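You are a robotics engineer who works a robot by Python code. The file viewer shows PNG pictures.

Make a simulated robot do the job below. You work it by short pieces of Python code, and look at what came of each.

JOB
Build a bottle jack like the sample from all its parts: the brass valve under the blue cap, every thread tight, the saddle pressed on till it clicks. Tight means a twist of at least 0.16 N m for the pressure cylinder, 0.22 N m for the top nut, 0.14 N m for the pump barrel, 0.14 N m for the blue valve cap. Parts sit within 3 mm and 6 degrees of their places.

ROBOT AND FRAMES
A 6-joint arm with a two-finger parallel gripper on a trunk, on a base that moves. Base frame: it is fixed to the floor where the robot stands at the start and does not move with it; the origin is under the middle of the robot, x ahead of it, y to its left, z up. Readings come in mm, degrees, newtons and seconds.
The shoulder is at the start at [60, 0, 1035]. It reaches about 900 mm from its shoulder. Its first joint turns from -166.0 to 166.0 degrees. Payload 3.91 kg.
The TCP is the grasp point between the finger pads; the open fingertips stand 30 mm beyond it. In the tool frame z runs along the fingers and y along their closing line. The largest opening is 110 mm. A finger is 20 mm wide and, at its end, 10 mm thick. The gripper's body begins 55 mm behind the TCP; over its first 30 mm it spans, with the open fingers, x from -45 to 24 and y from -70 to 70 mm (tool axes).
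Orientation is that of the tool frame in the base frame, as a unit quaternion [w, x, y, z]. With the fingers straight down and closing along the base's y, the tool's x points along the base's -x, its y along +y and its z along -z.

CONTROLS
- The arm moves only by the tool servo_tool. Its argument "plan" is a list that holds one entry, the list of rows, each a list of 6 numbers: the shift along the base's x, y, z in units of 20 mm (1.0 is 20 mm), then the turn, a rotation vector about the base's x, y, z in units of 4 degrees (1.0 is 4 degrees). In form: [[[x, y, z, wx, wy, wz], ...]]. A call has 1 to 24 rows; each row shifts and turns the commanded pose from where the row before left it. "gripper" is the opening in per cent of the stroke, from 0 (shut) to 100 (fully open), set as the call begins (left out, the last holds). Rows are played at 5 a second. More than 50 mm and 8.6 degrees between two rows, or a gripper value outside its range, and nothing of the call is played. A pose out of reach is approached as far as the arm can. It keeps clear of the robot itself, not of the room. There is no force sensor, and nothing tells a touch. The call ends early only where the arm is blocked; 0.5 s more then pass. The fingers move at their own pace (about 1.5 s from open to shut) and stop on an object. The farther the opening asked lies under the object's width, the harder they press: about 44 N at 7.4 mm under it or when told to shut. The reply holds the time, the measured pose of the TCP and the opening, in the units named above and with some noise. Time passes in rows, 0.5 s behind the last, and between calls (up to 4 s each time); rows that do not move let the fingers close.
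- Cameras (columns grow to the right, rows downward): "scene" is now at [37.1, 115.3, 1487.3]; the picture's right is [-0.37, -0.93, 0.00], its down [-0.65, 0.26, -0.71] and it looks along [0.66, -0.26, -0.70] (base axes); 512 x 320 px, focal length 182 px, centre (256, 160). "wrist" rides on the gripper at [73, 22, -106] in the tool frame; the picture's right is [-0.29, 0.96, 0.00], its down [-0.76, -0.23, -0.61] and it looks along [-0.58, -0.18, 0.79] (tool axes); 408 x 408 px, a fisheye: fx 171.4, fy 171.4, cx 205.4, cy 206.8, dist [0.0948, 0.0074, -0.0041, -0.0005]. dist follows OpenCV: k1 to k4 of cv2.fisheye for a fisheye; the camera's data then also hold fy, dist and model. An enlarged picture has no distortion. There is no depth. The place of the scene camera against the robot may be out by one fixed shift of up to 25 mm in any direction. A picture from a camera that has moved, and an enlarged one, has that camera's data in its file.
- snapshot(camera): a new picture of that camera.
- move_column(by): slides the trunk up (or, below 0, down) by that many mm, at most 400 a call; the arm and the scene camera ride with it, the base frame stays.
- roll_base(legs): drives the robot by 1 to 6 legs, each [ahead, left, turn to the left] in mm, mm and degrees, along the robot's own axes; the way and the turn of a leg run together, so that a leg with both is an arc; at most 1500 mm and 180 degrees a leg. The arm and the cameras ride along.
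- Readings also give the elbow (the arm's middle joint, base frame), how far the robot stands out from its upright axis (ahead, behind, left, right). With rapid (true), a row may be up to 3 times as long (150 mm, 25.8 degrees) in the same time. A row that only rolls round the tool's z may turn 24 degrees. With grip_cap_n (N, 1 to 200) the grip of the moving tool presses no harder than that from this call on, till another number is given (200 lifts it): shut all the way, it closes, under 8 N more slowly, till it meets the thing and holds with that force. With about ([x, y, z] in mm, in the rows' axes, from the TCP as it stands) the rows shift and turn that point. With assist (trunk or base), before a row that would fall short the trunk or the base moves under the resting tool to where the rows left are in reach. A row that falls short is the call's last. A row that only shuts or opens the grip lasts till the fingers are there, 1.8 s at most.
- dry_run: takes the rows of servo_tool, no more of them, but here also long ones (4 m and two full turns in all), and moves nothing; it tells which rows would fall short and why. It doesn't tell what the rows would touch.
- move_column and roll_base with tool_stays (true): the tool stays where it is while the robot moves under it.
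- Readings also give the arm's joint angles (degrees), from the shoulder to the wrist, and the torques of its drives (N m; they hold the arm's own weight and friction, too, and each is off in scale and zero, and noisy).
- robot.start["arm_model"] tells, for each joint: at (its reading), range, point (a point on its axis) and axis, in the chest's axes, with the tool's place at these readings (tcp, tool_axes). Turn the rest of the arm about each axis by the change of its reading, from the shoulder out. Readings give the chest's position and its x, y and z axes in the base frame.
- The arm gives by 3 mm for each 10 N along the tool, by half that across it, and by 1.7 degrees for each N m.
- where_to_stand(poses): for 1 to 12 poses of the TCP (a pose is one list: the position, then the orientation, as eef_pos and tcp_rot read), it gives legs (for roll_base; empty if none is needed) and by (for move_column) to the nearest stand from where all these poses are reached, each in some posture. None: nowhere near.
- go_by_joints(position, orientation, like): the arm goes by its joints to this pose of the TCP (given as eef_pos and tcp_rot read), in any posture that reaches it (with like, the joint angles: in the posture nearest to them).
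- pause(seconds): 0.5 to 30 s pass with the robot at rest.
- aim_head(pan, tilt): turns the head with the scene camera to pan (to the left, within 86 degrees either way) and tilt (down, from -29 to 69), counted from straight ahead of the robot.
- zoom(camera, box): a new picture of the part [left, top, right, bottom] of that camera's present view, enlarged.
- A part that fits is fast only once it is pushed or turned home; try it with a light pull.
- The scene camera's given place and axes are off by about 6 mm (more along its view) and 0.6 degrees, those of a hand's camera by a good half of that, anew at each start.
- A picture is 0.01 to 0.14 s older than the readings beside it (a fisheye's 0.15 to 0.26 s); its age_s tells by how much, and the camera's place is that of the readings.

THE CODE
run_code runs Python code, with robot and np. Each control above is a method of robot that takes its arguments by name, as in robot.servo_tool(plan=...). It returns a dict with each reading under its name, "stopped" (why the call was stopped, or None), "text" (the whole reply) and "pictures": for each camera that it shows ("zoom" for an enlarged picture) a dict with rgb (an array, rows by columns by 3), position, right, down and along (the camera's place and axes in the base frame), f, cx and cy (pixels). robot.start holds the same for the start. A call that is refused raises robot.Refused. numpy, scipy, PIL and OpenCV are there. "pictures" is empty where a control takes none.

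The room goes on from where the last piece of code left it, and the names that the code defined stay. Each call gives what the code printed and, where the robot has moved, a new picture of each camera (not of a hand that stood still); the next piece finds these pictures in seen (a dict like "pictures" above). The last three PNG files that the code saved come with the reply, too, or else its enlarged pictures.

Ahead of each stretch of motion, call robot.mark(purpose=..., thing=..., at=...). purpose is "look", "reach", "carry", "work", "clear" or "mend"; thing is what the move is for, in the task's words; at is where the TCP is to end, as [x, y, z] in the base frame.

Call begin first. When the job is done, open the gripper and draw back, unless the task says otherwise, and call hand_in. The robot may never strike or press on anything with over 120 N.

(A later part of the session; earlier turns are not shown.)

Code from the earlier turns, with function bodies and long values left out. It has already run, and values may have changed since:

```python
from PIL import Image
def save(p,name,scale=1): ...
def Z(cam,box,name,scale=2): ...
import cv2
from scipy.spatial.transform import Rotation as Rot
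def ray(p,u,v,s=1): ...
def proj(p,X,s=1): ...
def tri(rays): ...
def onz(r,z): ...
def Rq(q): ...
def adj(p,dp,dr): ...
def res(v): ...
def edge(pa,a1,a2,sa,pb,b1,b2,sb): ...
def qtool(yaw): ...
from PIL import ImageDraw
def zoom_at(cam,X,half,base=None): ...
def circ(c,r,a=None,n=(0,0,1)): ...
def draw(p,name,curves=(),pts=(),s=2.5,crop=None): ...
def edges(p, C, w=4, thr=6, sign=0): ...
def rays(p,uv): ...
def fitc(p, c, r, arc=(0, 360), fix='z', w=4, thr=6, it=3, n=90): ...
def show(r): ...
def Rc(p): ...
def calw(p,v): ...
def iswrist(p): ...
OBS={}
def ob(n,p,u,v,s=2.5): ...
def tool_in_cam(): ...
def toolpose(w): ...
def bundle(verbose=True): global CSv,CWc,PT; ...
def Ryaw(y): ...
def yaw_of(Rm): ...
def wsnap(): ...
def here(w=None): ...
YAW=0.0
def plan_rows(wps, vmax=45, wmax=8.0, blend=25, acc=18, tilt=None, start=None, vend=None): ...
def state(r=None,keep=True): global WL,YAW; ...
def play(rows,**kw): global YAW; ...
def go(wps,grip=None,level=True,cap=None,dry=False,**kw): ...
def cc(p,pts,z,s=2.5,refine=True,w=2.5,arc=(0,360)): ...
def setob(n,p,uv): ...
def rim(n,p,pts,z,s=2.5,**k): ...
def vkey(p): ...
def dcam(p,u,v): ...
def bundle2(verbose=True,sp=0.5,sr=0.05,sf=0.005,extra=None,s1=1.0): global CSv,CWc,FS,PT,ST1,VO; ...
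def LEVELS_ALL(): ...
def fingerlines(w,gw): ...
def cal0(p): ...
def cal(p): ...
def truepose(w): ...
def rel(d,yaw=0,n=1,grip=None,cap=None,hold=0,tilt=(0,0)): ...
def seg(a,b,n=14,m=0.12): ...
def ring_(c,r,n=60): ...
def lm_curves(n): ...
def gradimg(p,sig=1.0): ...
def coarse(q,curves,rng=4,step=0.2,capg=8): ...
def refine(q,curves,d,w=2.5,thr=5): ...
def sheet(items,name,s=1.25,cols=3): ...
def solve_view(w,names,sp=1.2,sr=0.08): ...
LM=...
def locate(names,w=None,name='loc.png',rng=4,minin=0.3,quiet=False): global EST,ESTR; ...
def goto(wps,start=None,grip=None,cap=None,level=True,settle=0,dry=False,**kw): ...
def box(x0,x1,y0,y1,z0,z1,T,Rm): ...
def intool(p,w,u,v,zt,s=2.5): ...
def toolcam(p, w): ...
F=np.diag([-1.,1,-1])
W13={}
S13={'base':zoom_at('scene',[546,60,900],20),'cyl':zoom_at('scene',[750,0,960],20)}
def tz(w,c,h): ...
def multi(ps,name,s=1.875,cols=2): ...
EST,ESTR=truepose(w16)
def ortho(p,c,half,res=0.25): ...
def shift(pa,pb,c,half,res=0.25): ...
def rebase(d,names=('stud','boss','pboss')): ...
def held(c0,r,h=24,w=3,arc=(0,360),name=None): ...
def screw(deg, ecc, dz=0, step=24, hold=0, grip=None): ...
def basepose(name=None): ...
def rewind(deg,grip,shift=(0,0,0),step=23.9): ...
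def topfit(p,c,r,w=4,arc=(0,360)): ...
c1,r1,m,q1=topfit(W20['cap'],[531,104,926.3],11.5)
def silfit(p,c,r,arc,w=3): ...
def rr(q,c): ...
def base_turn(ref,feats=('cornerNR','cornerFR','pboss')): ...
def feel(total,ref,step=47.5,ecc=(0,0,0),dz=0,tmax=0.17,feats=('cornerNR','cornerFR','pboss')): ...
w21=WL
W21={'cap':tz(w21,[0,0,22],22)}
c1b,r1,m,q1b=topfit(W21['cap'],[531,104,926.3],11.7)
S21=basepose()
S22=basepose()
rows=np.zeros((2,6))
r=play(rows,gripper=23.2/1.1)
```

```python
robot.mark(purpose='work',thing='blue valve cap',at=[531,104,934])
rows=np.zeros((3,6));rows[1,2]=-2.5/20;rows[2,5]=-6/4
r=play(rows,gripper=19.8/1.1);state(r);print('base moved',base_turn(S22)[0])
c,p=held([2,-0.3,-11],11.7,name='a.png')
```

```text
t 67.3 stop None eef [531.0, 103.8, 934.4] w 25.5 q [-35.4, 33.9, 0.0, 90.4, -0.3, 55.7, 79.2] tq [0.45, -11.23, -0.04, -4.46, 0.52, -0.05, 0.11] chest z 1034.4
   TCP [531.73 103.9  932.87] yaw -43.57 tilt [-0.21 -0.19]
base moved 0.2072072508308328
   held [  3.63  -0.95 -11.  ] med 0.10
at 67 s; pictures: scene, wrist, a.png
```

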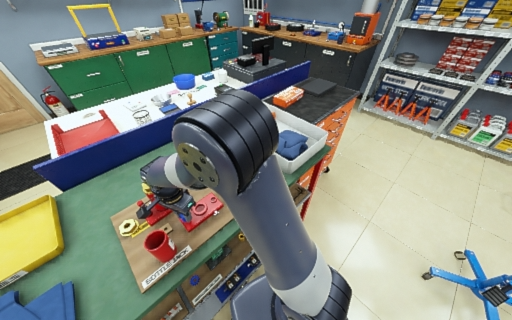

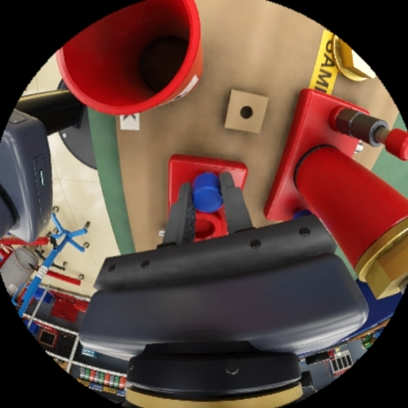

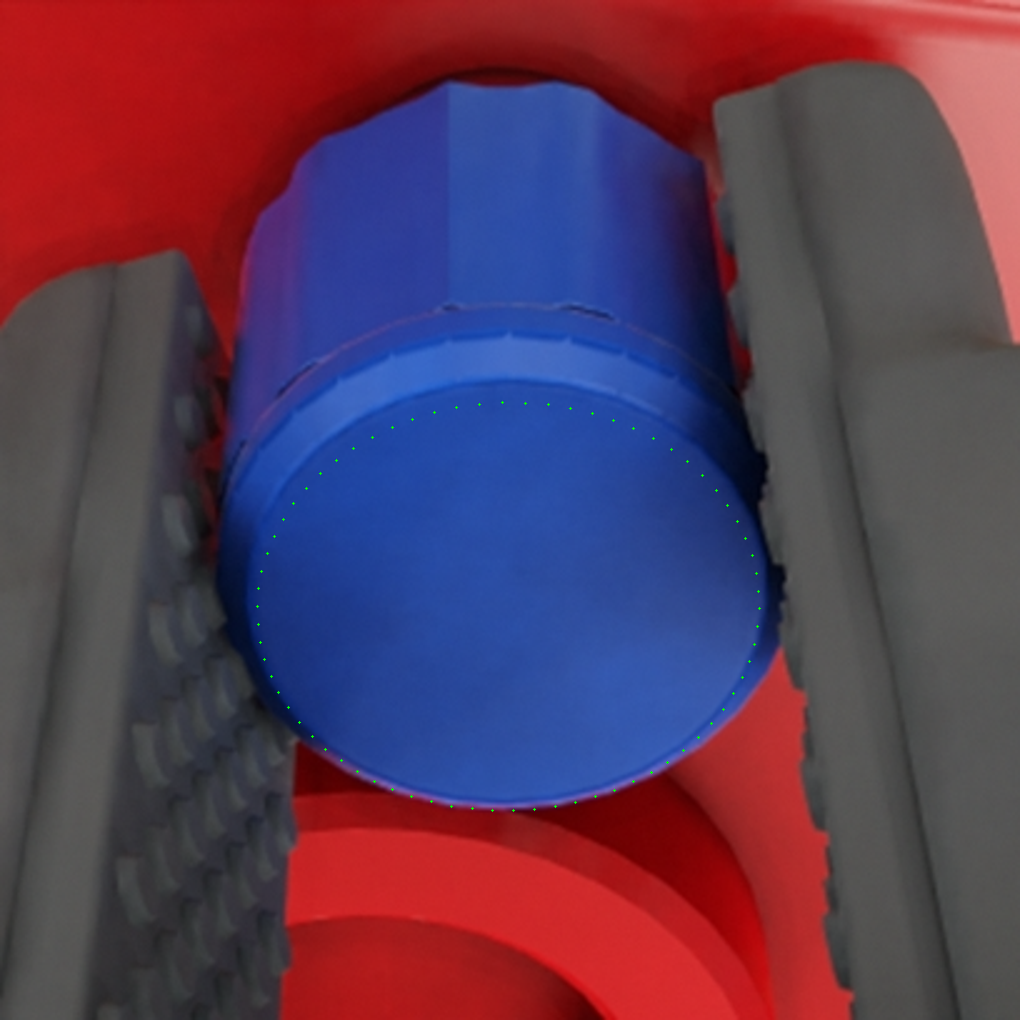

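```python
def cap_phase(p,w,c,name=None):
    # silhouette radius of the fluted rim against the world azimuth, and the sharp flute edge
    T,Rm=truepose(w);q=cal(p);az=np.degrees(np.arctan2(*(q['position']-c)[[1,0]]))
    A_=np.radians(np.arange(az-70,az+70,0.2));zz=np.arange(c[2]-1,c[2]-27,-0.06)
    X=np.stack([c[0]+13*np.cos(A_)[None]+0*zz[:,None],c[1]+13*np.sin(A_)[None]+0*zz[:,None],zz[:,None]+0*A_[None]],-1)
    uv=proj(q,X).astype(np.float32)-0.5;im=cv2.remap(p['rgb'],uv[...,0],uv[...,1],cv2.INTER_CUBIC)
    I=Image.fromarray(im);d=ImageDraw.Draw(I)
    for a in range(int(np.ceil((az-70)/10))*10,int(az+70),10):
        x=(a-(az-70))/0.2;d.line([x,0,x,12],fill=(255,255,0));d.text((x+2,12),str(a),fill=(255,255,0))
    return I
w23=WL;locate(['vhole','sleeve top','nut top'],name=None);I1=cap_phase(p,w23,np.array([531,103.9,924.7]))
robot.mark(purpose='work',thing='blue valve cap',at=[531,104,933])
rows=np.zeros((3,6));rows[1,2]=-1.5/20;rows[2,5]=-14/4
r=play(rows,gripper=0);state(r);print('base moved',base_turn(S22)[0])
c,p=held([2,-0.3,-10],11.7);w24=WL;locate(['vhole','sleeve top','nut top'],name=None);I2=cap_phase(p,w24,np.array([531,103.9,924.7]))
im=Image.new('RGB',(I1.width,I1.height*2));im.paste(I1,(0,0));im.paste(I2,(0,I1.height));im.save('a.png');basepose('b.png');
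```

```text
vhole [-0.07  0.01] in 1.00; sleeve top [0.33 2.03] in 0.23; nut top [ 1.36 -0.89] in 1.00
   view offset [-2.68  0.67 -0.63 -0.01  0.02  0.09] sd [0.31 0.28 0.54]
   TRUE TCP [529.13 104.62 932.24] yaw -43.48 tilt [-0.22 -0.18]
t 68.5 stop None eef [529.8, 104.1, 933.6] w 25.5 q [-35.4, 34.0, 0.0, 90.4, -0.4, 55.6, 92.6] tq [1.8, -8.68, -0.01, -3.83, 0.75, -0.07, 0.51] chest z 1034.4
   TCP [531.36 104.59 932.22] yaw -56.90 tilt [-0.22 -0.09]
base moved 0.3908534436737186
   held [  2.44  -0.75 -10.  ] med 0.08
nut top no view the op, or a key or number that it needs
   vhole [ 0.01 -0.03] in 0.98; sleeve top [0. 0.] in 0.37
   view offset [-0.96  0.06 -0.39  0.01  0.01  0.01] sd [0.25 0.21 0.34]
   TRUE TCP [530.39 104.68 931.81] yaw -56.90 tilt [-0.21 -0.08]
   base: {'cornerNL': ([-0.82, 0.06], 0.85), 'cornerNR': ([-0.25, 0.07], 0.95), 'cornerFR': ([-0.34, 0.36], 0.88), 'pboss': ([-0.22, 0.01], 0.99)}
at 68 s; pictures: scene, wrist, a.png, b.png
```

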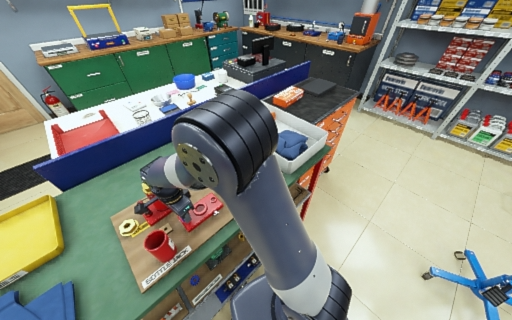

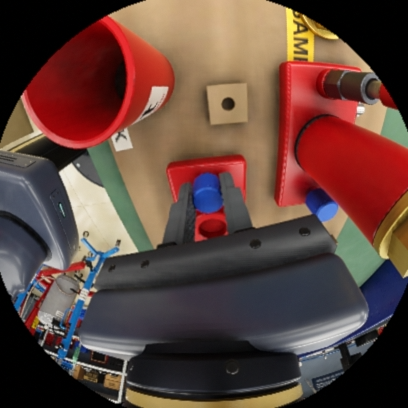

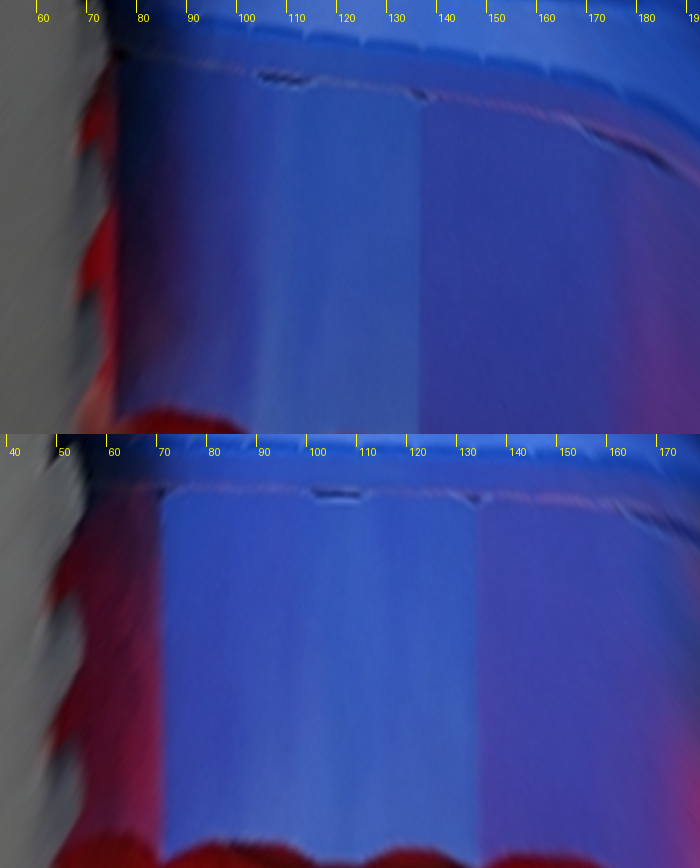

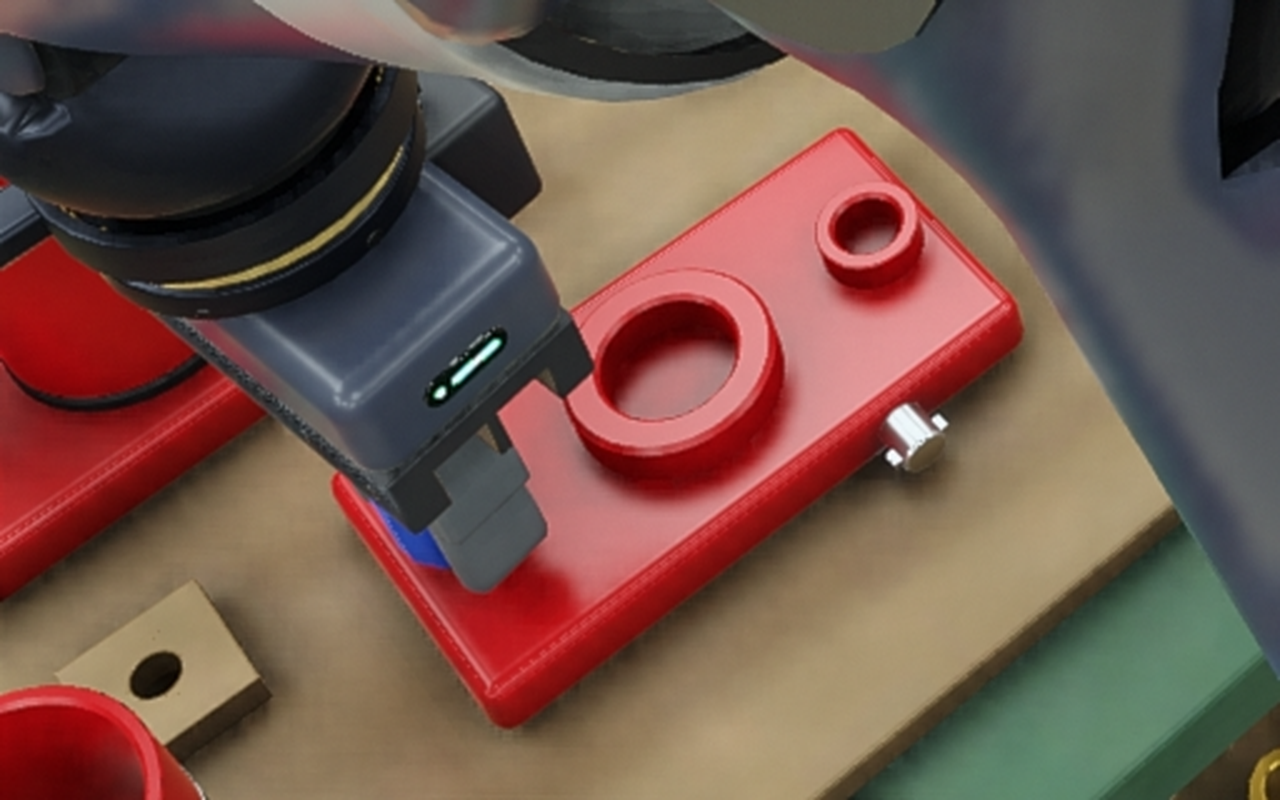

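```python
bt=PT['barreltop'];q=cal(W13['barrel'])
for u,v in[(403,467),(562,428),(340,611),(354,395),(503,357),(294,533)]:
    o,d=ray(q,u,v,2.5);zz=np.arange(870,905,0.1);X=np.array([onz((o,d),z) for z in zz]);rr_=np.linalg.norm(X[:,:2]-bt[:2],axis=1)
    j=np.where(np.diff(np.sign(rr_-12.7)))[0];print([(round(zz[k],1),round(np.degrees(np.arctan2(*(X[k]-bt)[[1,0]])))) for k in j])
def leave(wps,grip,dz0=0,**kw):
    # open, then flow away along wps
    y=YAW;rows=plan_rows(wps,start=list(EST+[0,0,dz0])+[y],**kw);rows=np.vstack([np.zeros((1,6)),rows])
    if kw.get('settle',0): pass
    r=play(rows,gripper=grip/1.1);print('rows',len(rows),'aim',np.array(wps[-1]));state(r);return r
robot.mark(purpose='clear',thing='blue valve cap',at=[531,104,975])
robot.mark(purpose='reach',thing='pump barrel',at=[round(bt[0]),round(bt[1]),955])
r=leave([(EST[0],EST[1],985,YAW+8),(bt[0]-10,bt[1]+10,985,52),(bt[0],bt[1],955,60)],34,dz0=-3,vmax=45,acc=20,vend=9,wmax=8.5,blend=25)
locate(['barreltop','pboss','plunger'])
print('barrel in tool',ESTR.T@(bt-EST))
```

```text
[(np.float64(896.5), -37)]
[(np.float64(872.7), -154), (np.float64(896.9), -96)]
[(np.float64(877.2), 69), (np.float64(898.3), 19)]
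[(np.float64(879.2), -38)]
[(np.float64(879.0), -97)]
[(np.float64(880.5), 20)]
rows 19 aim [670.78 -44.82 955.    60.  ]
t 73.0 stop None eef [670.9, -44.6, 956.1] w 33.9 q [-11.9, 40.9, 0.0, 73.8, 0.0, 65.2, -47.3] tq [1.42, -16.69, -0.03, -6.54, 0.05, -0.01, 0.06] chest z 1034.3
   TCP [671.49 -43.25 955.93] yaw 59.30 tilt [-0.06 -0.08]
   barreltop [-0.01 -0.02] in 0.67; pboss [-0.27  0.  ] in 0.34; plunger [ 0.11 -0.01] in 0.40
   view offset [-0.82 -1.24 -1.34  0.    0.01 -0.06] sd [0.27 0.24 0.22]
   TRUE TCP [670.72 -44.54 954.59] yaw 59.24 tilt [-0.05 -0.07]
barrel in tool [ 0.2  -0.14 36.  ]
at 73 s; pictures: scene, wrist, loc.png
```

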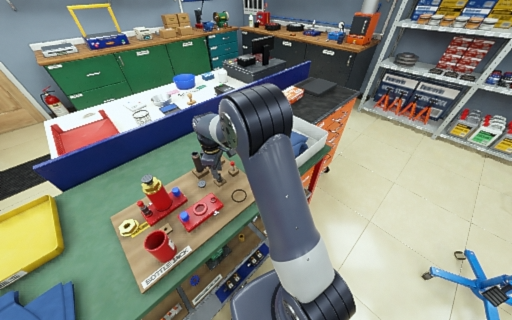

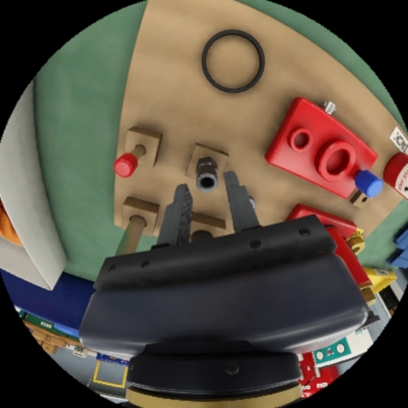

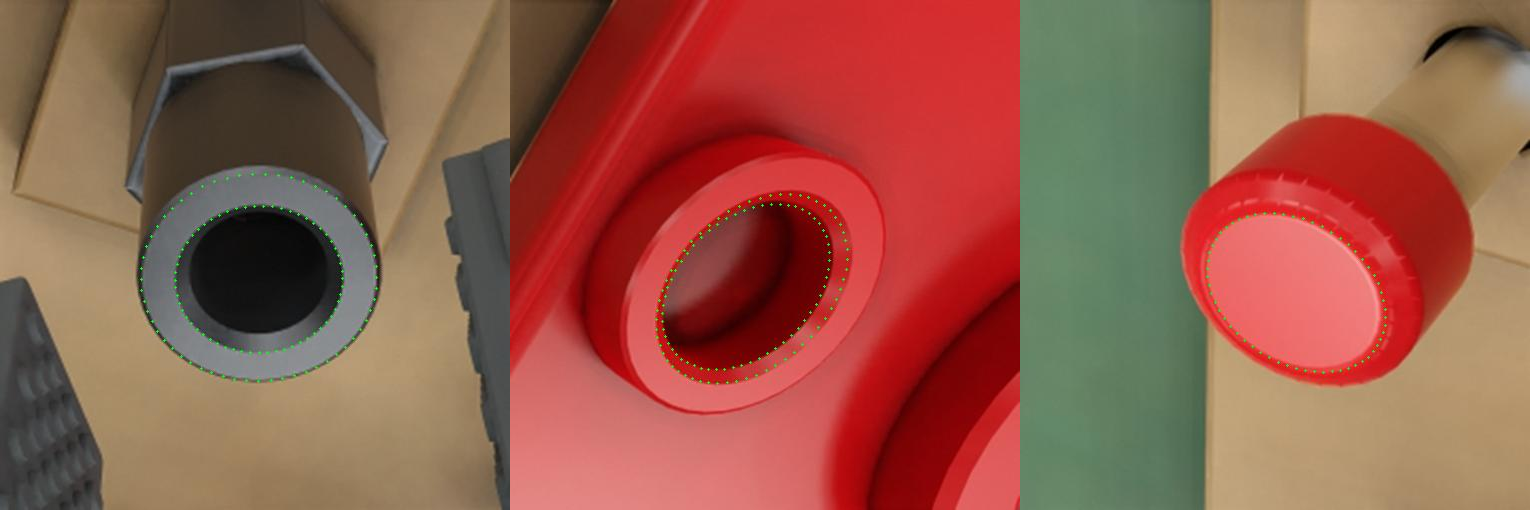

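```python
w25=WL;W25={'ring':zoom_at('wrist',[572,-99,872],36,w25),'cap':zoom_at('wrist',[531,104,910],25,w25),'pblk':zoom_at('wrist',[700,-114,900],32,w25)}
LM['plunger']=dict(r=[(6.3,0)])
robot.mark(purpose='reach',thing='pump barrel',at=[round(bt[0]),round(bt[1]),930])
r=goto([(bt[0],bt[1],930.2,YAW)],vmax=14,acc=9,vend=4,level=False)
locate(['barreltop','pboss','plunger'],name=None)
hb=ESTR.T@(bt-EST);print('barrel in tool',hb)
save(W25['ring'],'a.png',2.5);save(W25['cap'],'b.png',2.5)
```

```text
rows 4 aim [670.78 -44.82 930.2   59.3 ]
t 74.1 stop None eef [672.0, -44.1, 932.0] w 33.9 q [-11.8, 43.0, 0.0, 75.1, -0.1, 61.9, -47.3] tq [1.87, -16.33, 0.01, -6.92, 0.12, 0.07, -0.01] chest z 1034.3
   TCP [671.55 -44.68 929.74] yaw 59.21 tilt [-0.08 -0.01]
   barreltop [0.07 0.05] in 0.77; pboss [-0.02 -0.03] in 0.36; plunger [0. 0.] in 0.50
   view offset [-0.81 -0.06  0.04  0.01  0.01 -0.02] sd [0.24 0.2  0.18]
   TRUE TCP [670.74 -44.74 929.78] yaw 59.18 tilt [-0.07  0.  ]
barrel in tool [ 0.03 -0.07 11.18]
at 74 s; pictures: scene, wrist, a.png, b.png
```

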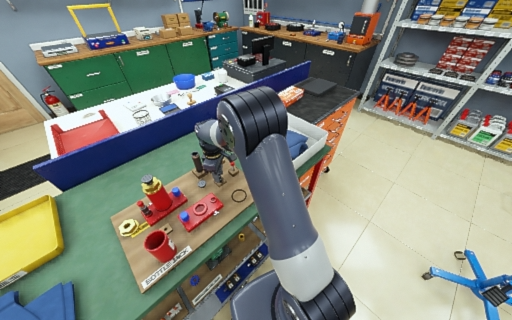

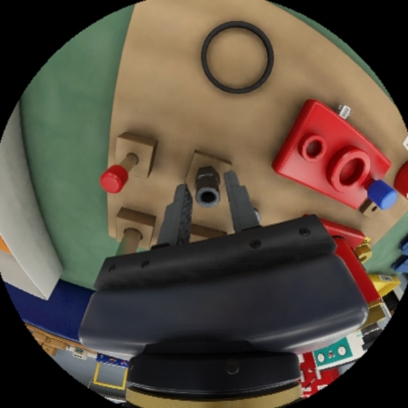

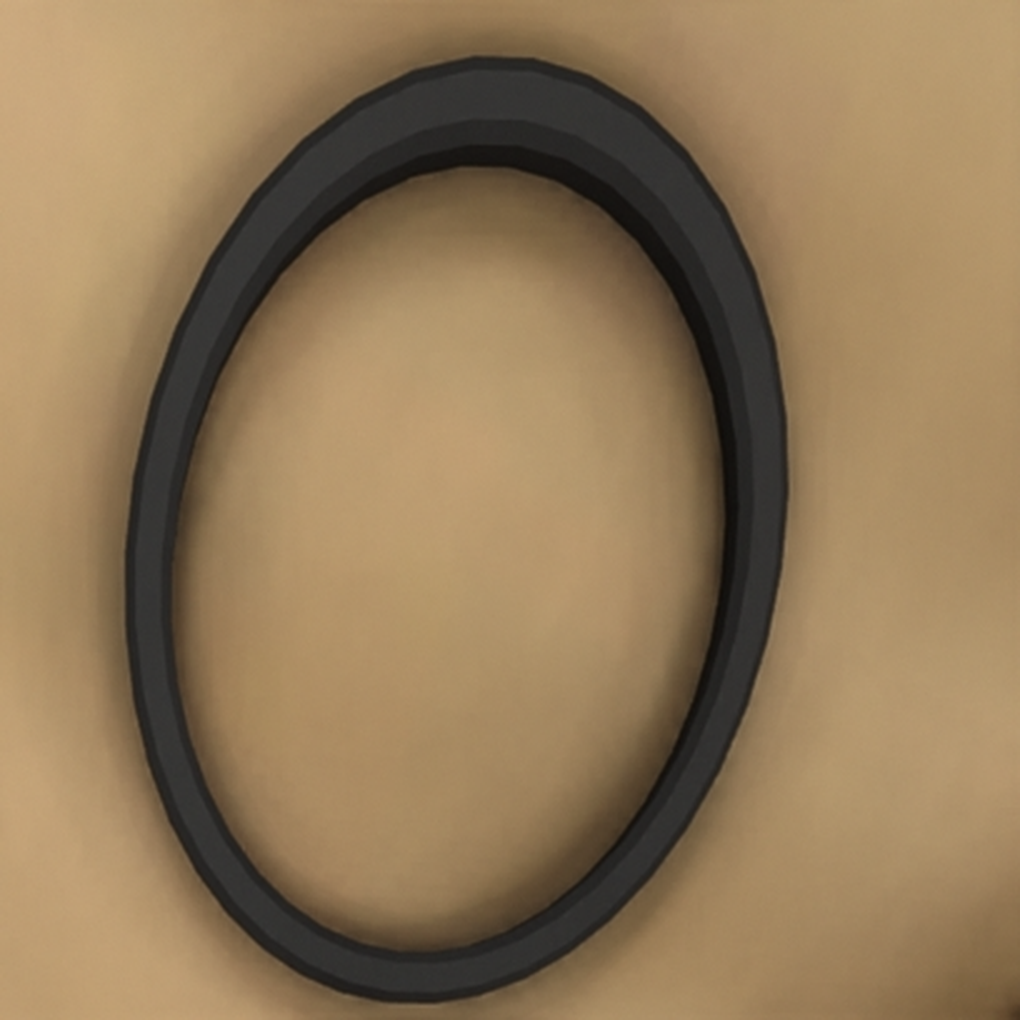

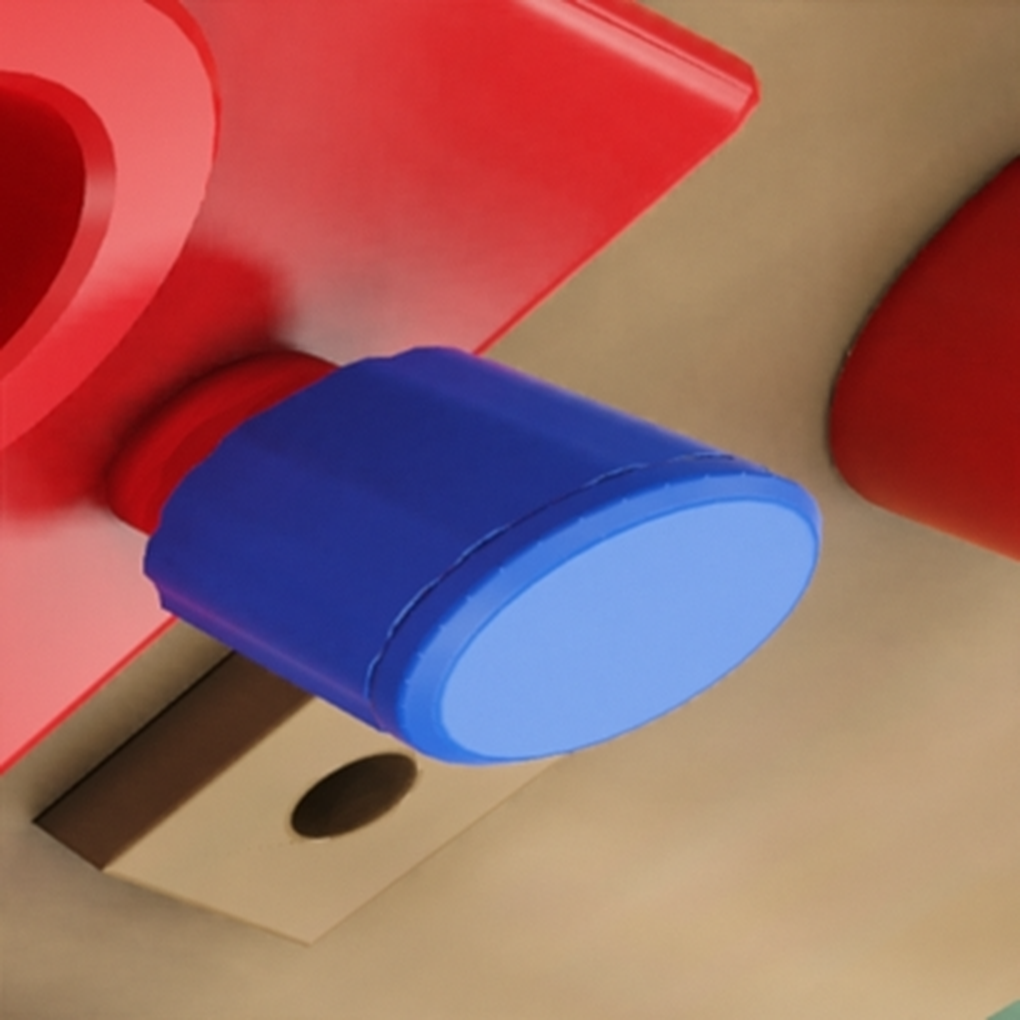

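```python
def pick(wps,grip,**kw):
    rows=plan_rows(wps,start=list(EST)+[YAW],**kw)
    r=play(np.zeros((1,6)),gripper=grip/1.1);state(r)
    return r,rows
robot.mark(purpose='reach',thing='pump barrel',at=[671,-45,930])
r=rel([0,0,0],grip=16.2)
c,p=held([0,-0.3,-11.18],7.17,h=20);hb=c.copy()
pb=PT['pboss']+[-0.15,-0.1,0];Y0=120;tg=pb-Ryaw(Y0)@(F@hb*[1,1,0]);tg[2]=964.5
robot.mark(purpose='carry',thing='pump barrel',at=[round(x) for x in tg])
r=goto([(EST[0],EST[1],972,YAW+2),(tg[0]+8,tg[1]-4,972,Y0-3),(*tg,Y0)],vmax=40,acc=14,vend=5,blend=[22,10],wmax=8.4,level=False)
w26=WL;locate(['boss','pboss','bNL','plunger'])
c,p=held([0,-0.3,-11.18],7.17,h=20)
W26={'tip':tz(w26,[0,0,52],24)};save(W26['tip'],'a.png',2.5);print('pboss in tool',ESTR.T@(pb-EST))
```

```text
t 74.9 stop None eef [671.6, -44.0, 932.3] w 20.3 q [-11.8, 43.0, 0.0, 75.0, -0.1, 62.1, -47.3] tq [2.48, -15.22, 0.06, -6.7, 0.02, -0.15, -0.03] chest z 1034.4
   TCP [670.55 -42.61 930.57] yaw 59.16 tilt [-0.13  0.12]
   held [  0.13  -0.23 -11.18] med 0.01
rows 14 aim [575.8   -1.01 964.5  120.  ]
t 78.0 stop None eef [577.4, -0.6, 965.7] w 20.3 q [-20.1, 29.6, 0.0, 90.3, 0.2, 60.1, -100.1] tq [1.54, -12.89, 0.02, -6.67, 0.03, -0.02, 0.01] chest z 1034.3
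   TCP [576.17   0.23 966.28] yaw 120.23 tilt [0.25 0.19]
   boss [0.04 0.  ] in 0.39; pboss [-0.08 -0.14] in 0.35; bNL [-0.04  0.16] in 0.88; plunger [0.5  0.02] in 0.62
   view offset [ 1.35 -2.53  0.28  0.01  0.   -0.58] sd [0.34 0.32 0.35]
   TRUE TCP [578.31  -2.07 966.57] yaw 119.66 tilt [0.26 0.19]
   held [  0.11  -0.22 -11.18] med 0.01
pboss in tool [-1.92  1.38 67.53]
at 78 s; pictures: scene, wrist, loc.png, a.png
```

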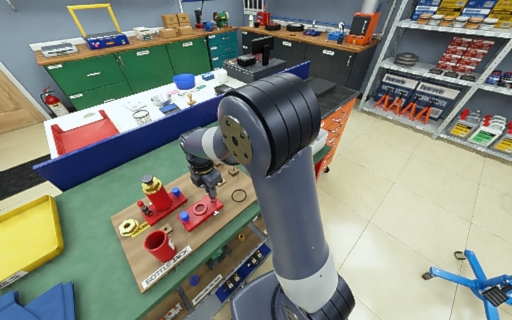

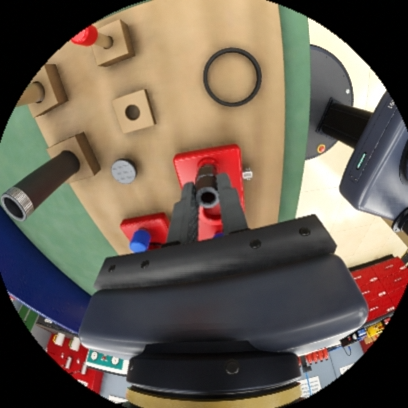

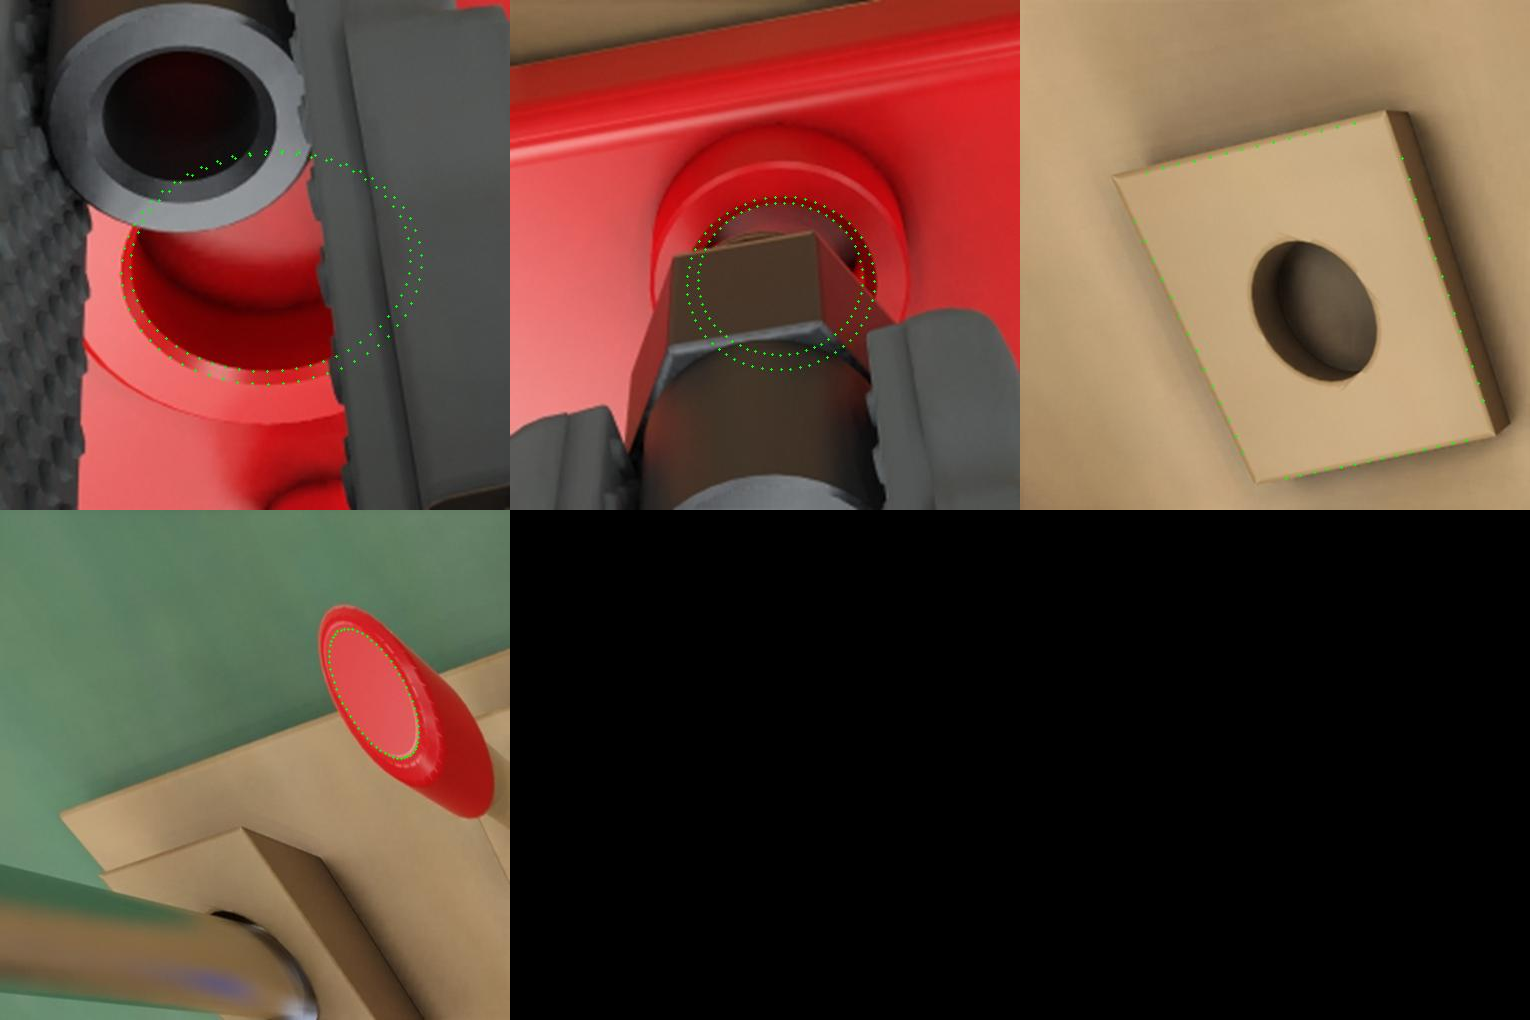

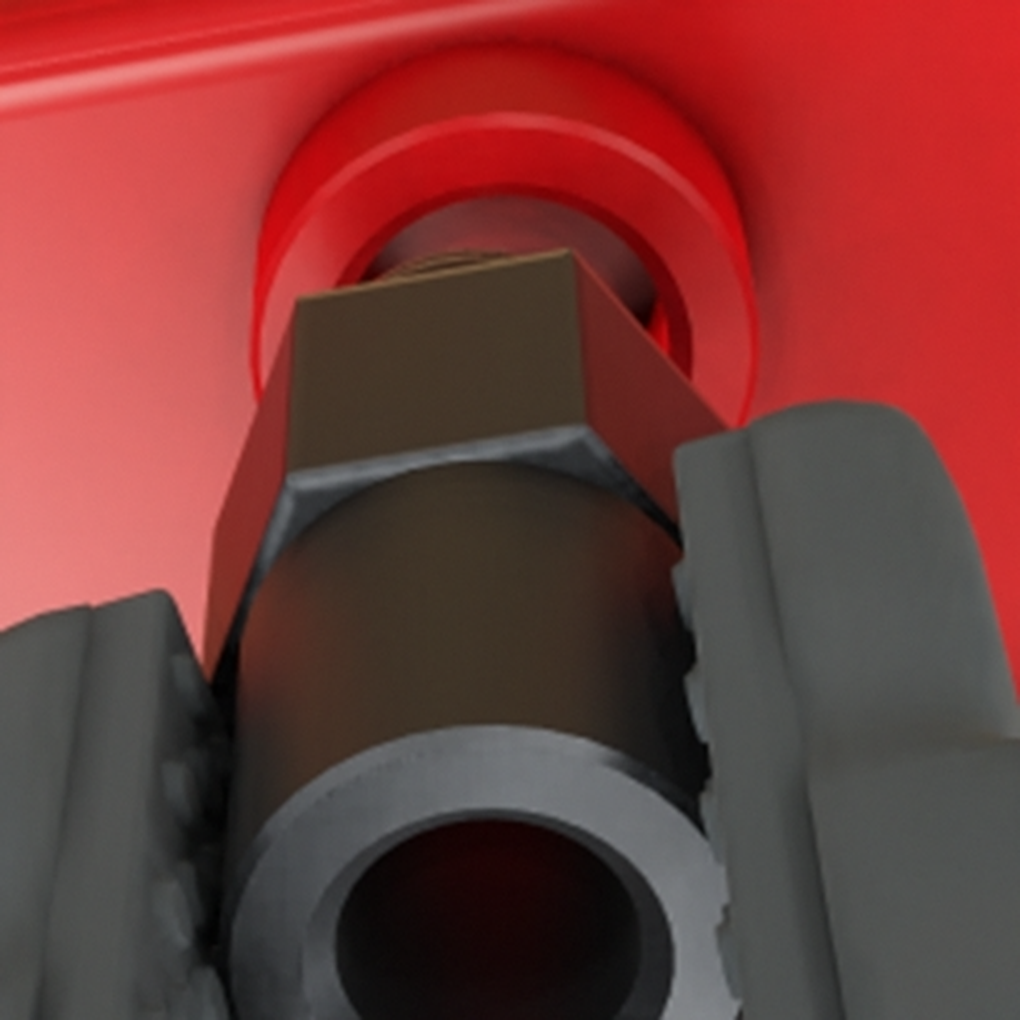

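```python
r=robot.pause(seconds=0.5);state(r);w26=WL
c_,r_,e,m,uv=None,None,None,None,None
locate(['pboss','bNL','plunger','boss'],name=None)
W26={'tip':tz(w26,[0,0,52],24)};qt=toolcam(W26['tip'],w26);s_t=F@ESTR.T@(pb-EST);print('pboss up-frame',s_t)
c,r_,e,m=fitc(qt,s_t,9.4,arc=(100,225),fix='none',w=5);print('rim',c,m)
c2,r2,e,m=fitc(qt,c-[0,0,0.3],13,arc=(80,245),fix='z',w=6);print('outer',c2,r2,m)
draw(qt,'a.png',[circ(c,9.4),circ(c2,r2),circ(hb,7.17),circ(hb-[0,0,48.2],7.9),circ(hb-[0,0,39.6],12.6)])
```

```text
t 78.5 stop None eef [577.5, -0.9, 965.7] w 20.3 q [-20.1, 29.6, 0.0, 90.3, 0.3, 60.1, -100.1] tq [1.68, -13.13, 0.0, -6.89, 0.11, 0.05, 0.02] chest z 1034.3
   TCP [576.2   -0.12 966.21] yaw 120.18 tilt [0.26 0.21]
   pboss [-0.02 -0.16] in 0.38; bNL [0.1 0.1] in 0.82; plunger [ 0.65 -0.17] in 0.60; boss [0.01 0.07] in 0.38
   view offset [ 1.11 -0.8  -0.76 -0.   -0.   -0.06] sd [0.3  0.29 0.31]
   TRUE TCP [577.39  -0.9  965.45] yaw 120.11 tilt [0.26 0.21]
pboss up-frame [  0.46   1.15 -66.4 ]
rim [  0.48   1.05 -66.4 ] 0.028040319713121598
outer [  0.67   0.99 -66.7 ] 13.044446860777896 0.019959709440659168
at 79 s; pictures: scene, wrist, a.png
```

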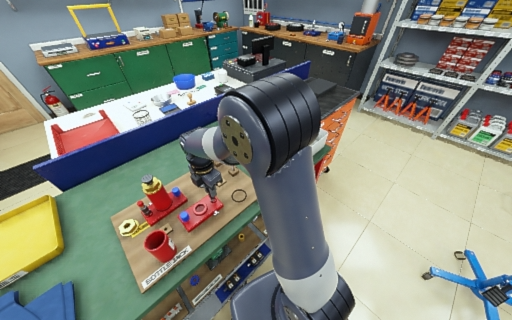

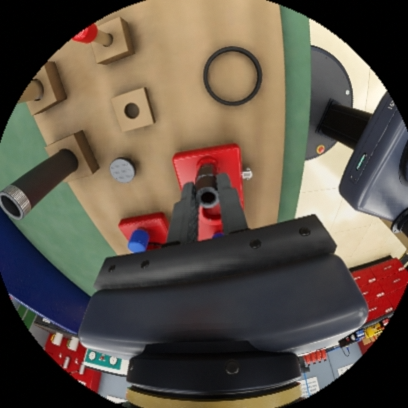

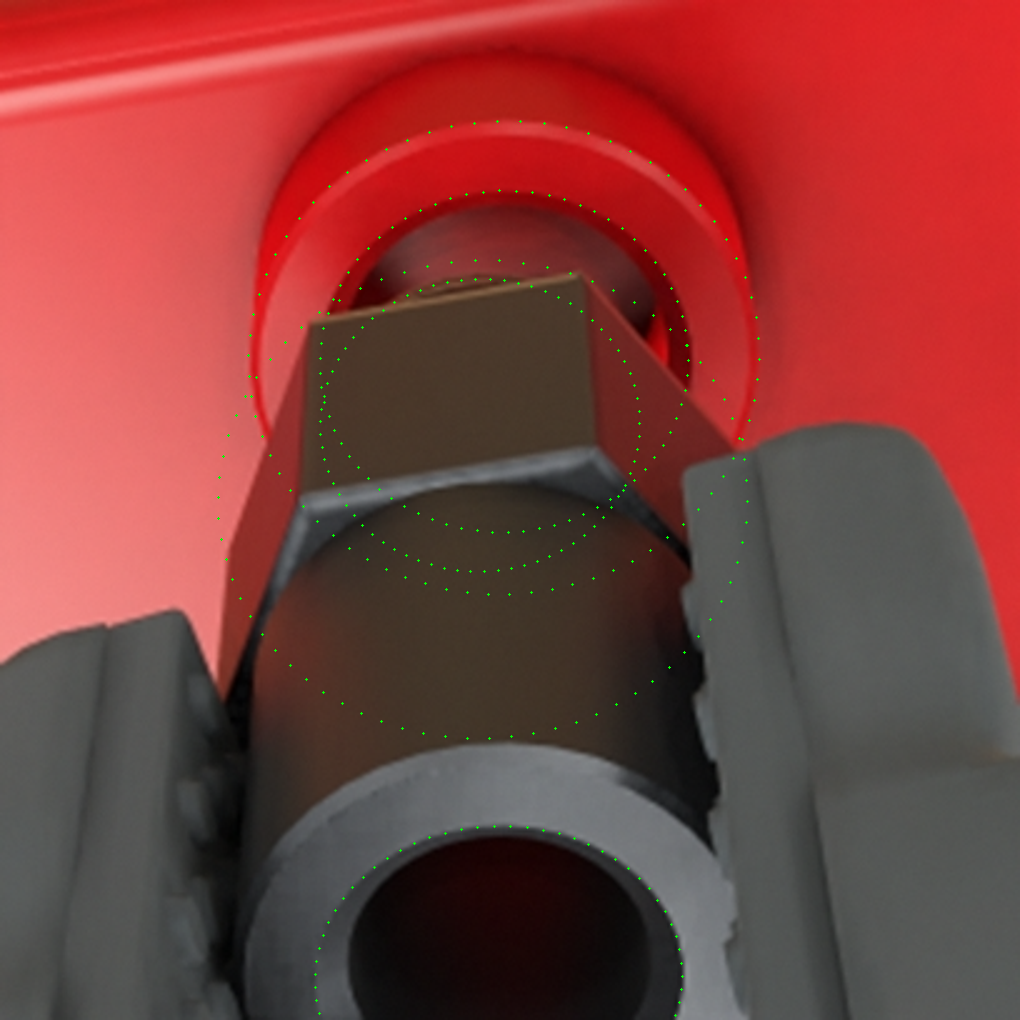

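```python
def up2w(d): return Rot.from_euler('z',YAW,degrees=True).apply(np.array(d,float))
def insert(d,steps,hold=3):
    rows=np.zeros((len(steps)+hold,6));rows[:len(steps),2]=-np.array(steps,float);rows[0,:3]+=d;rows[:,:3]/=20
    r=play(rows);state(r);return r
robot.mark(purpose='carry',thing='pump barrel',at=[576,-1,953])
r=insert(up2w([0.4,1.27,0]),[2,3,3.5,3,2])
locate(['bNL','plunger','boss'],name=None)
c,p=held([0,-0.3,-11.18],7.17,h=20)
p=tz(WL,[0,0,45],24);save(p,'a.png',2.5);S27=basepose()
```

```text
t 80.2 stop None eef [576.3, -1.4, 955.5] w 20.0 q [-20.1, 30.5, 0.0, 91.1, 0.3, 58.3, -100.1] tq [2.02, -9.36, -0.01, -4.07, -0.08, -0.14, 0.03] chest z 1034.4
   TCP [575.72   0.03 955.94] yaw 120.12 tilt [0.23 0.13]
   bNL [-0.24  0.32] in 0.82; plunger [ 0.56 -0.13] in 0.40; boss [0. 0.] in 0.37
   view offset [ 0.34 -1.11 -0.89  0.01  0.02 -0.05] sd [0.34 0.34 0.4 ]
   TRUE TCP [576.09  -1.05 955.07] yaw 120.08 tilt [0.24 0.14]
   held [  0.29  -0.15 -11.18] med 0.03
   base: {'cornerNL': ([-0.63, -0.2], 0.98), 'cornerNR': ([-0.32, -0.26], 0.99), 'cornerFR': ([4.0, -4.0], 0.07), 'pboss': ([-3.5, 4.0], 0.27)}
at 80 s; pictures: scene, wrist, a.png
```

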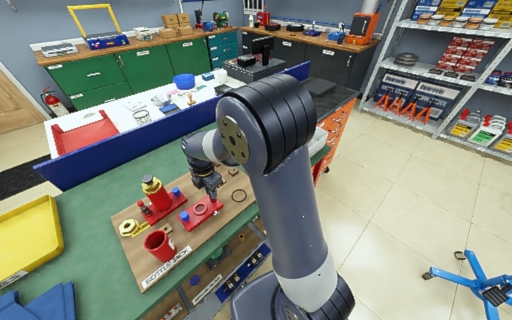

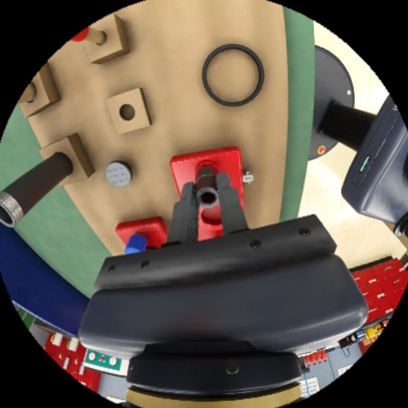

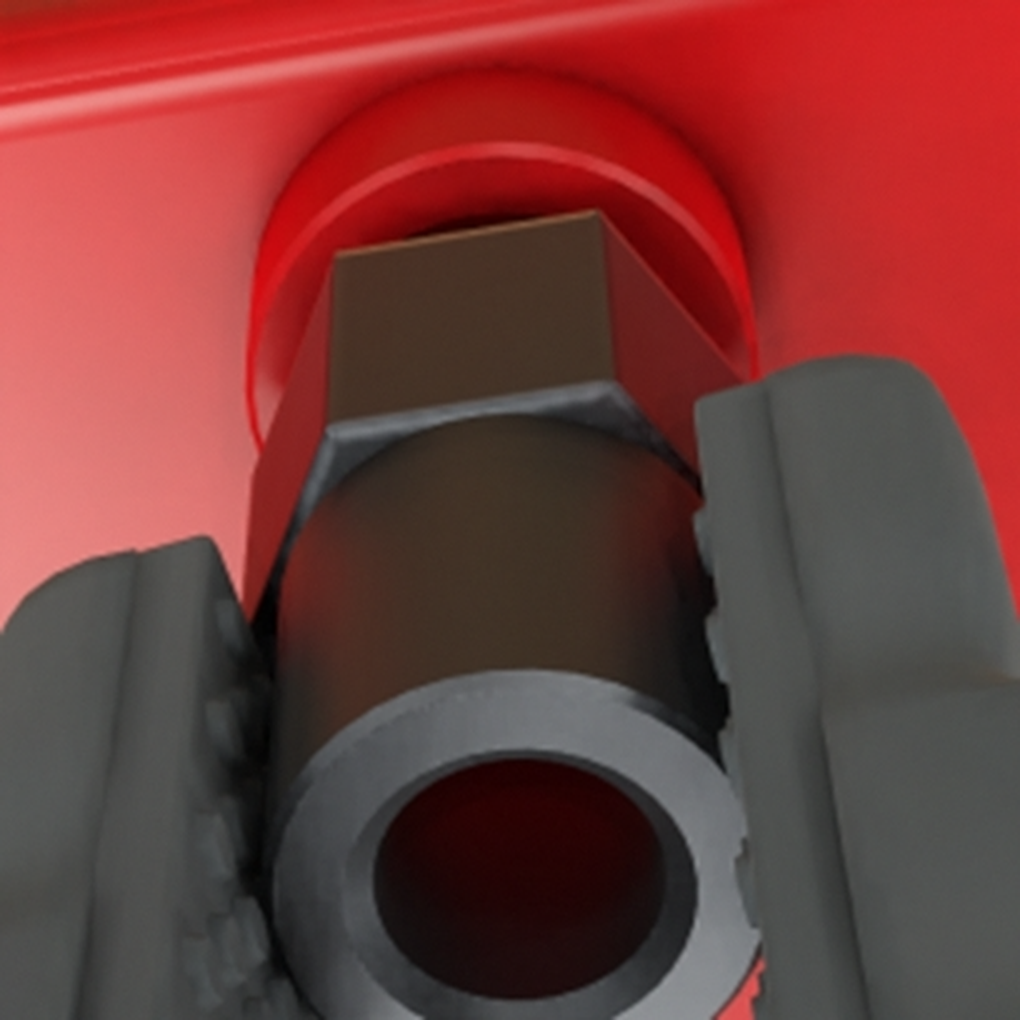

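```python
robot.mark(purpose='work',thing='pump barrel',at=[576,-1,954])
r=screw(268,[-0.2,-0.2,0],dz=-1.1,step=23.9,hold=3)
print('base moved',base_turn(S27,('cornerNL','cornerNR'))[0])
LM['mycap']=dict(r=[(11.5,0)]);PT['mycap']=np.array([531.2,104,924.4]);OBS['mycap']=[]
locate(['boss','s cap','vhole','bNL'])
c,p=held([0,-0.3,-11.18],7.17,h=20)
```

```text
t 83.3 stop None eef [575.9, -0.0, 955.5] w 20.0 q [-20.2, 30.6, 0.0, 91.4, 0.0, 57.9, 167.9] tq [1.87, -9.47, 0.01, -4.35, -0.05, -0.19, 0.03] chest z 1034.4
   TCP [574.37  -0.12 953.69] yaw -147.66 tilt [ 0.1  -0.13]
base moved 0.1388849485710561
   boss [-0.1  -0.58] in 0.72; s cap [0.1  0.12] in 0.53; vhole [0.02 0.15] in 1.00; bNL [-0.55 -0.03] in 0.57
   view offset [ 1.47 -0.42 -0.55 -0.07 -0.02  0.04] sd [0.29 0.39 0.28]
   TRUE TCP [575.89  -0.74 953.15] yaw -147.62 tilt [ 0.03 -0.15]
   held [  0.53  -0.15 -11.18] med 0.03
at 83 s; pictures: scene, wrist, loc.png
```

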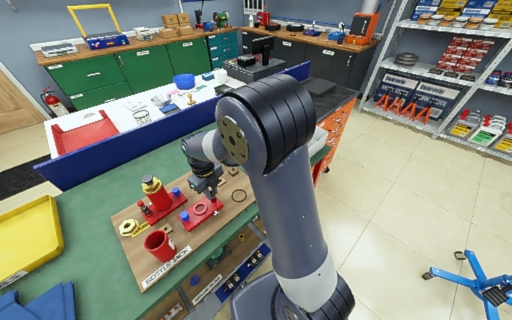

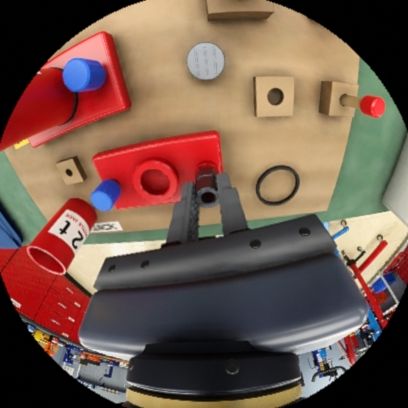

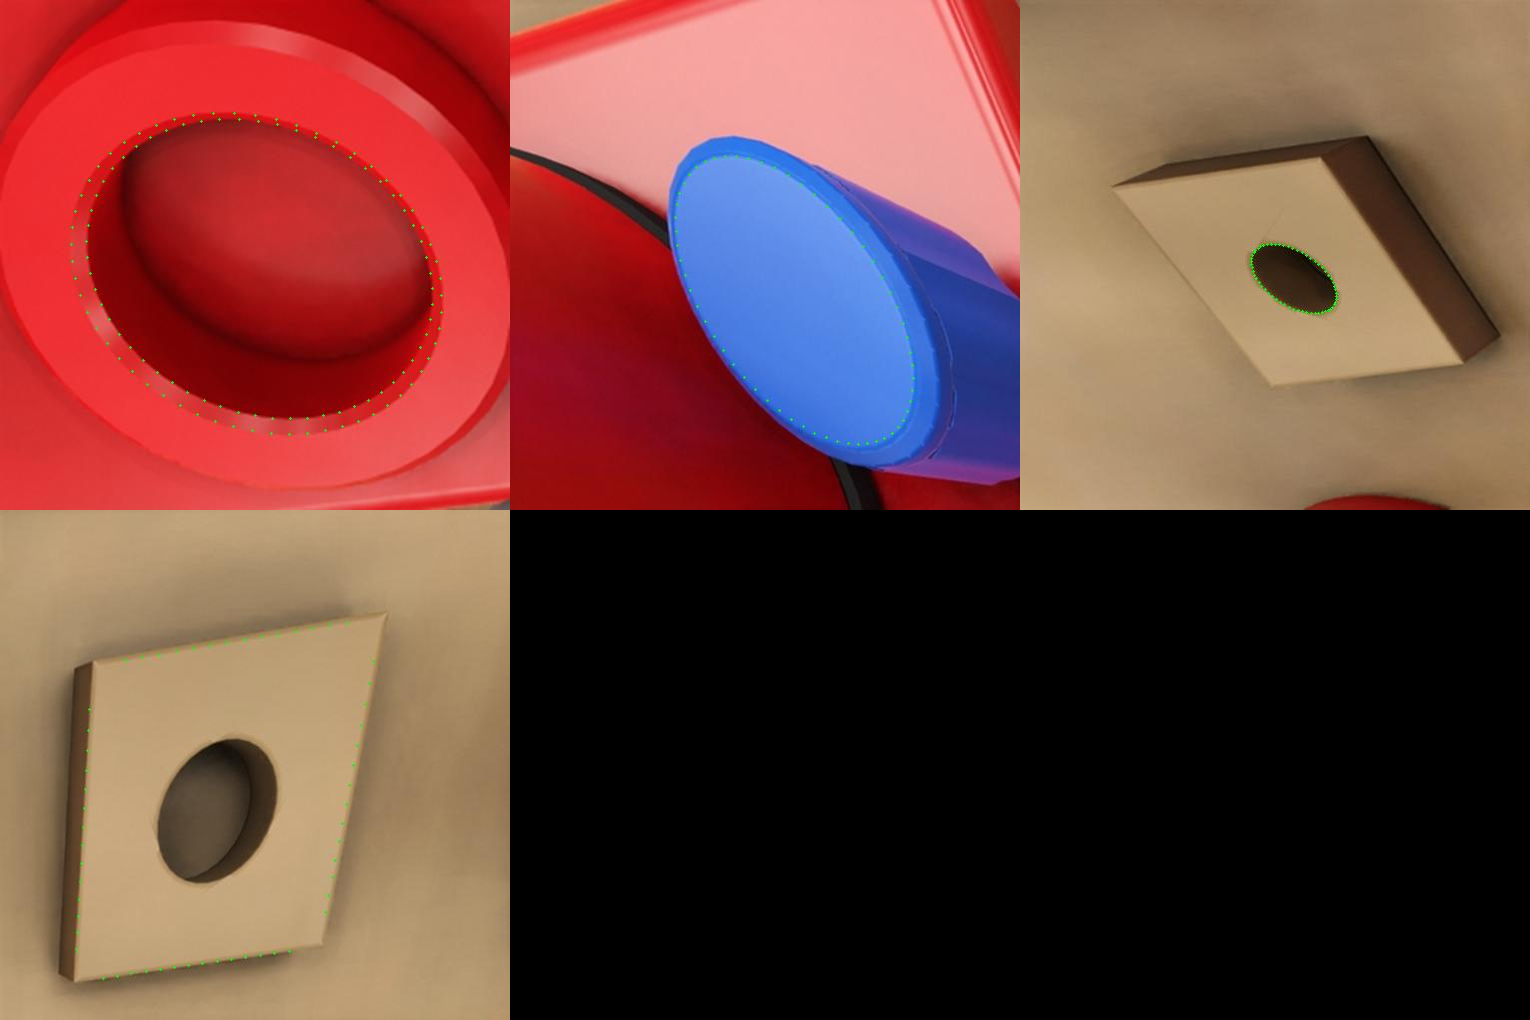

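```python
def rewind(deg,grip,shift=(0,0,0),step=23.9,hold=0):
    n=int(np.ceil(abs(deg)/step));rows=np.zeros((n+1+hold,6))
    rows[1:n+1,5]=deg/n/4;rows[1:n+1,:3]=np.array(shift)/20/n
    r=play(rows,gripper=grip/1.1);state(r);return r
def stroke(deg,grip,ecc=(0,-0.25,0),dz=0,press=0,hold=0,step=23.9):
    n=int(np.ceil(abs(deg)/step));k=2 if press else 1;rows=np.zeros((n+k+hold,6));rows[k:k+n,5]=-deg/n/4;rows[k:k+n,2]=dz/20/n
    if press: rows[1,2]=-press/20
    r=play(rows,gripper=grip/1.1,about=(Ryaw(YAW)@np.array(ecc,float)).round(3).tolist());state(r);return r
robot.mark(purpose='work',thing='pump barrel',at=[576,-1,952])
r=rewind(187-YAW,30,shift=[0,0,2.6])
r=stroke(334,16.2,dz=-1.7,hold=3)
print('base moved',base_turn(S27,('cornerNL','cornerNR'))[0])
locate(['boss','s cap','vhole','bNL'],name=None)
p=tz(WL,[0,0,32],26);save(p,'a.png',2.5);W28=p;w28=WL
```

```text
t 87.2 stop None eef [575.4, -1.2, 953.9] w 30.1 q [-20.2, 30.7, 0.0, 91.4, -0.1, 58.0, -166.4] tq [1.17, -13.33, -0.13, -6.18, 0.01, -0.07, 0.02] chest z 1034.3
   TCP [575.71  -0.6  953.34] yaw 186.80 tilt [-0.14 -0.02]
t 91.1 stop None eef [575.6, -1.2, 953.3] w 20.0 q [-20.3, 30.7, 0.0, 91.5, -0.1, 57.8, 167.9] tq [0.64, -13.56, -0.01, -5.95, 0.4, 0.4, -0.05] chest z 1034.3
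   TCP [574.24  -0.6  952.26] yaw -147.55 tilt [-0.13  0.01]
base moved 0.29862694514959726
   boss [-0.11 -0.57] in 0.68; s cap [0.15 0.11] in 0.58; vhole [0.09 0.17] in 1.00; bNL [-0.09  0.12] in 0.48
   view offset [ 1.82  0.16 -0.8  -0.05 -0.03  0.05] sd [0.3  0.35 0.27]
   TRUE TCP [576.14  -0.6  951.44] yaw -147.50 tilt [-0.18 -0.02]
at 91 s; pictures: scene, wrist, a.png
```

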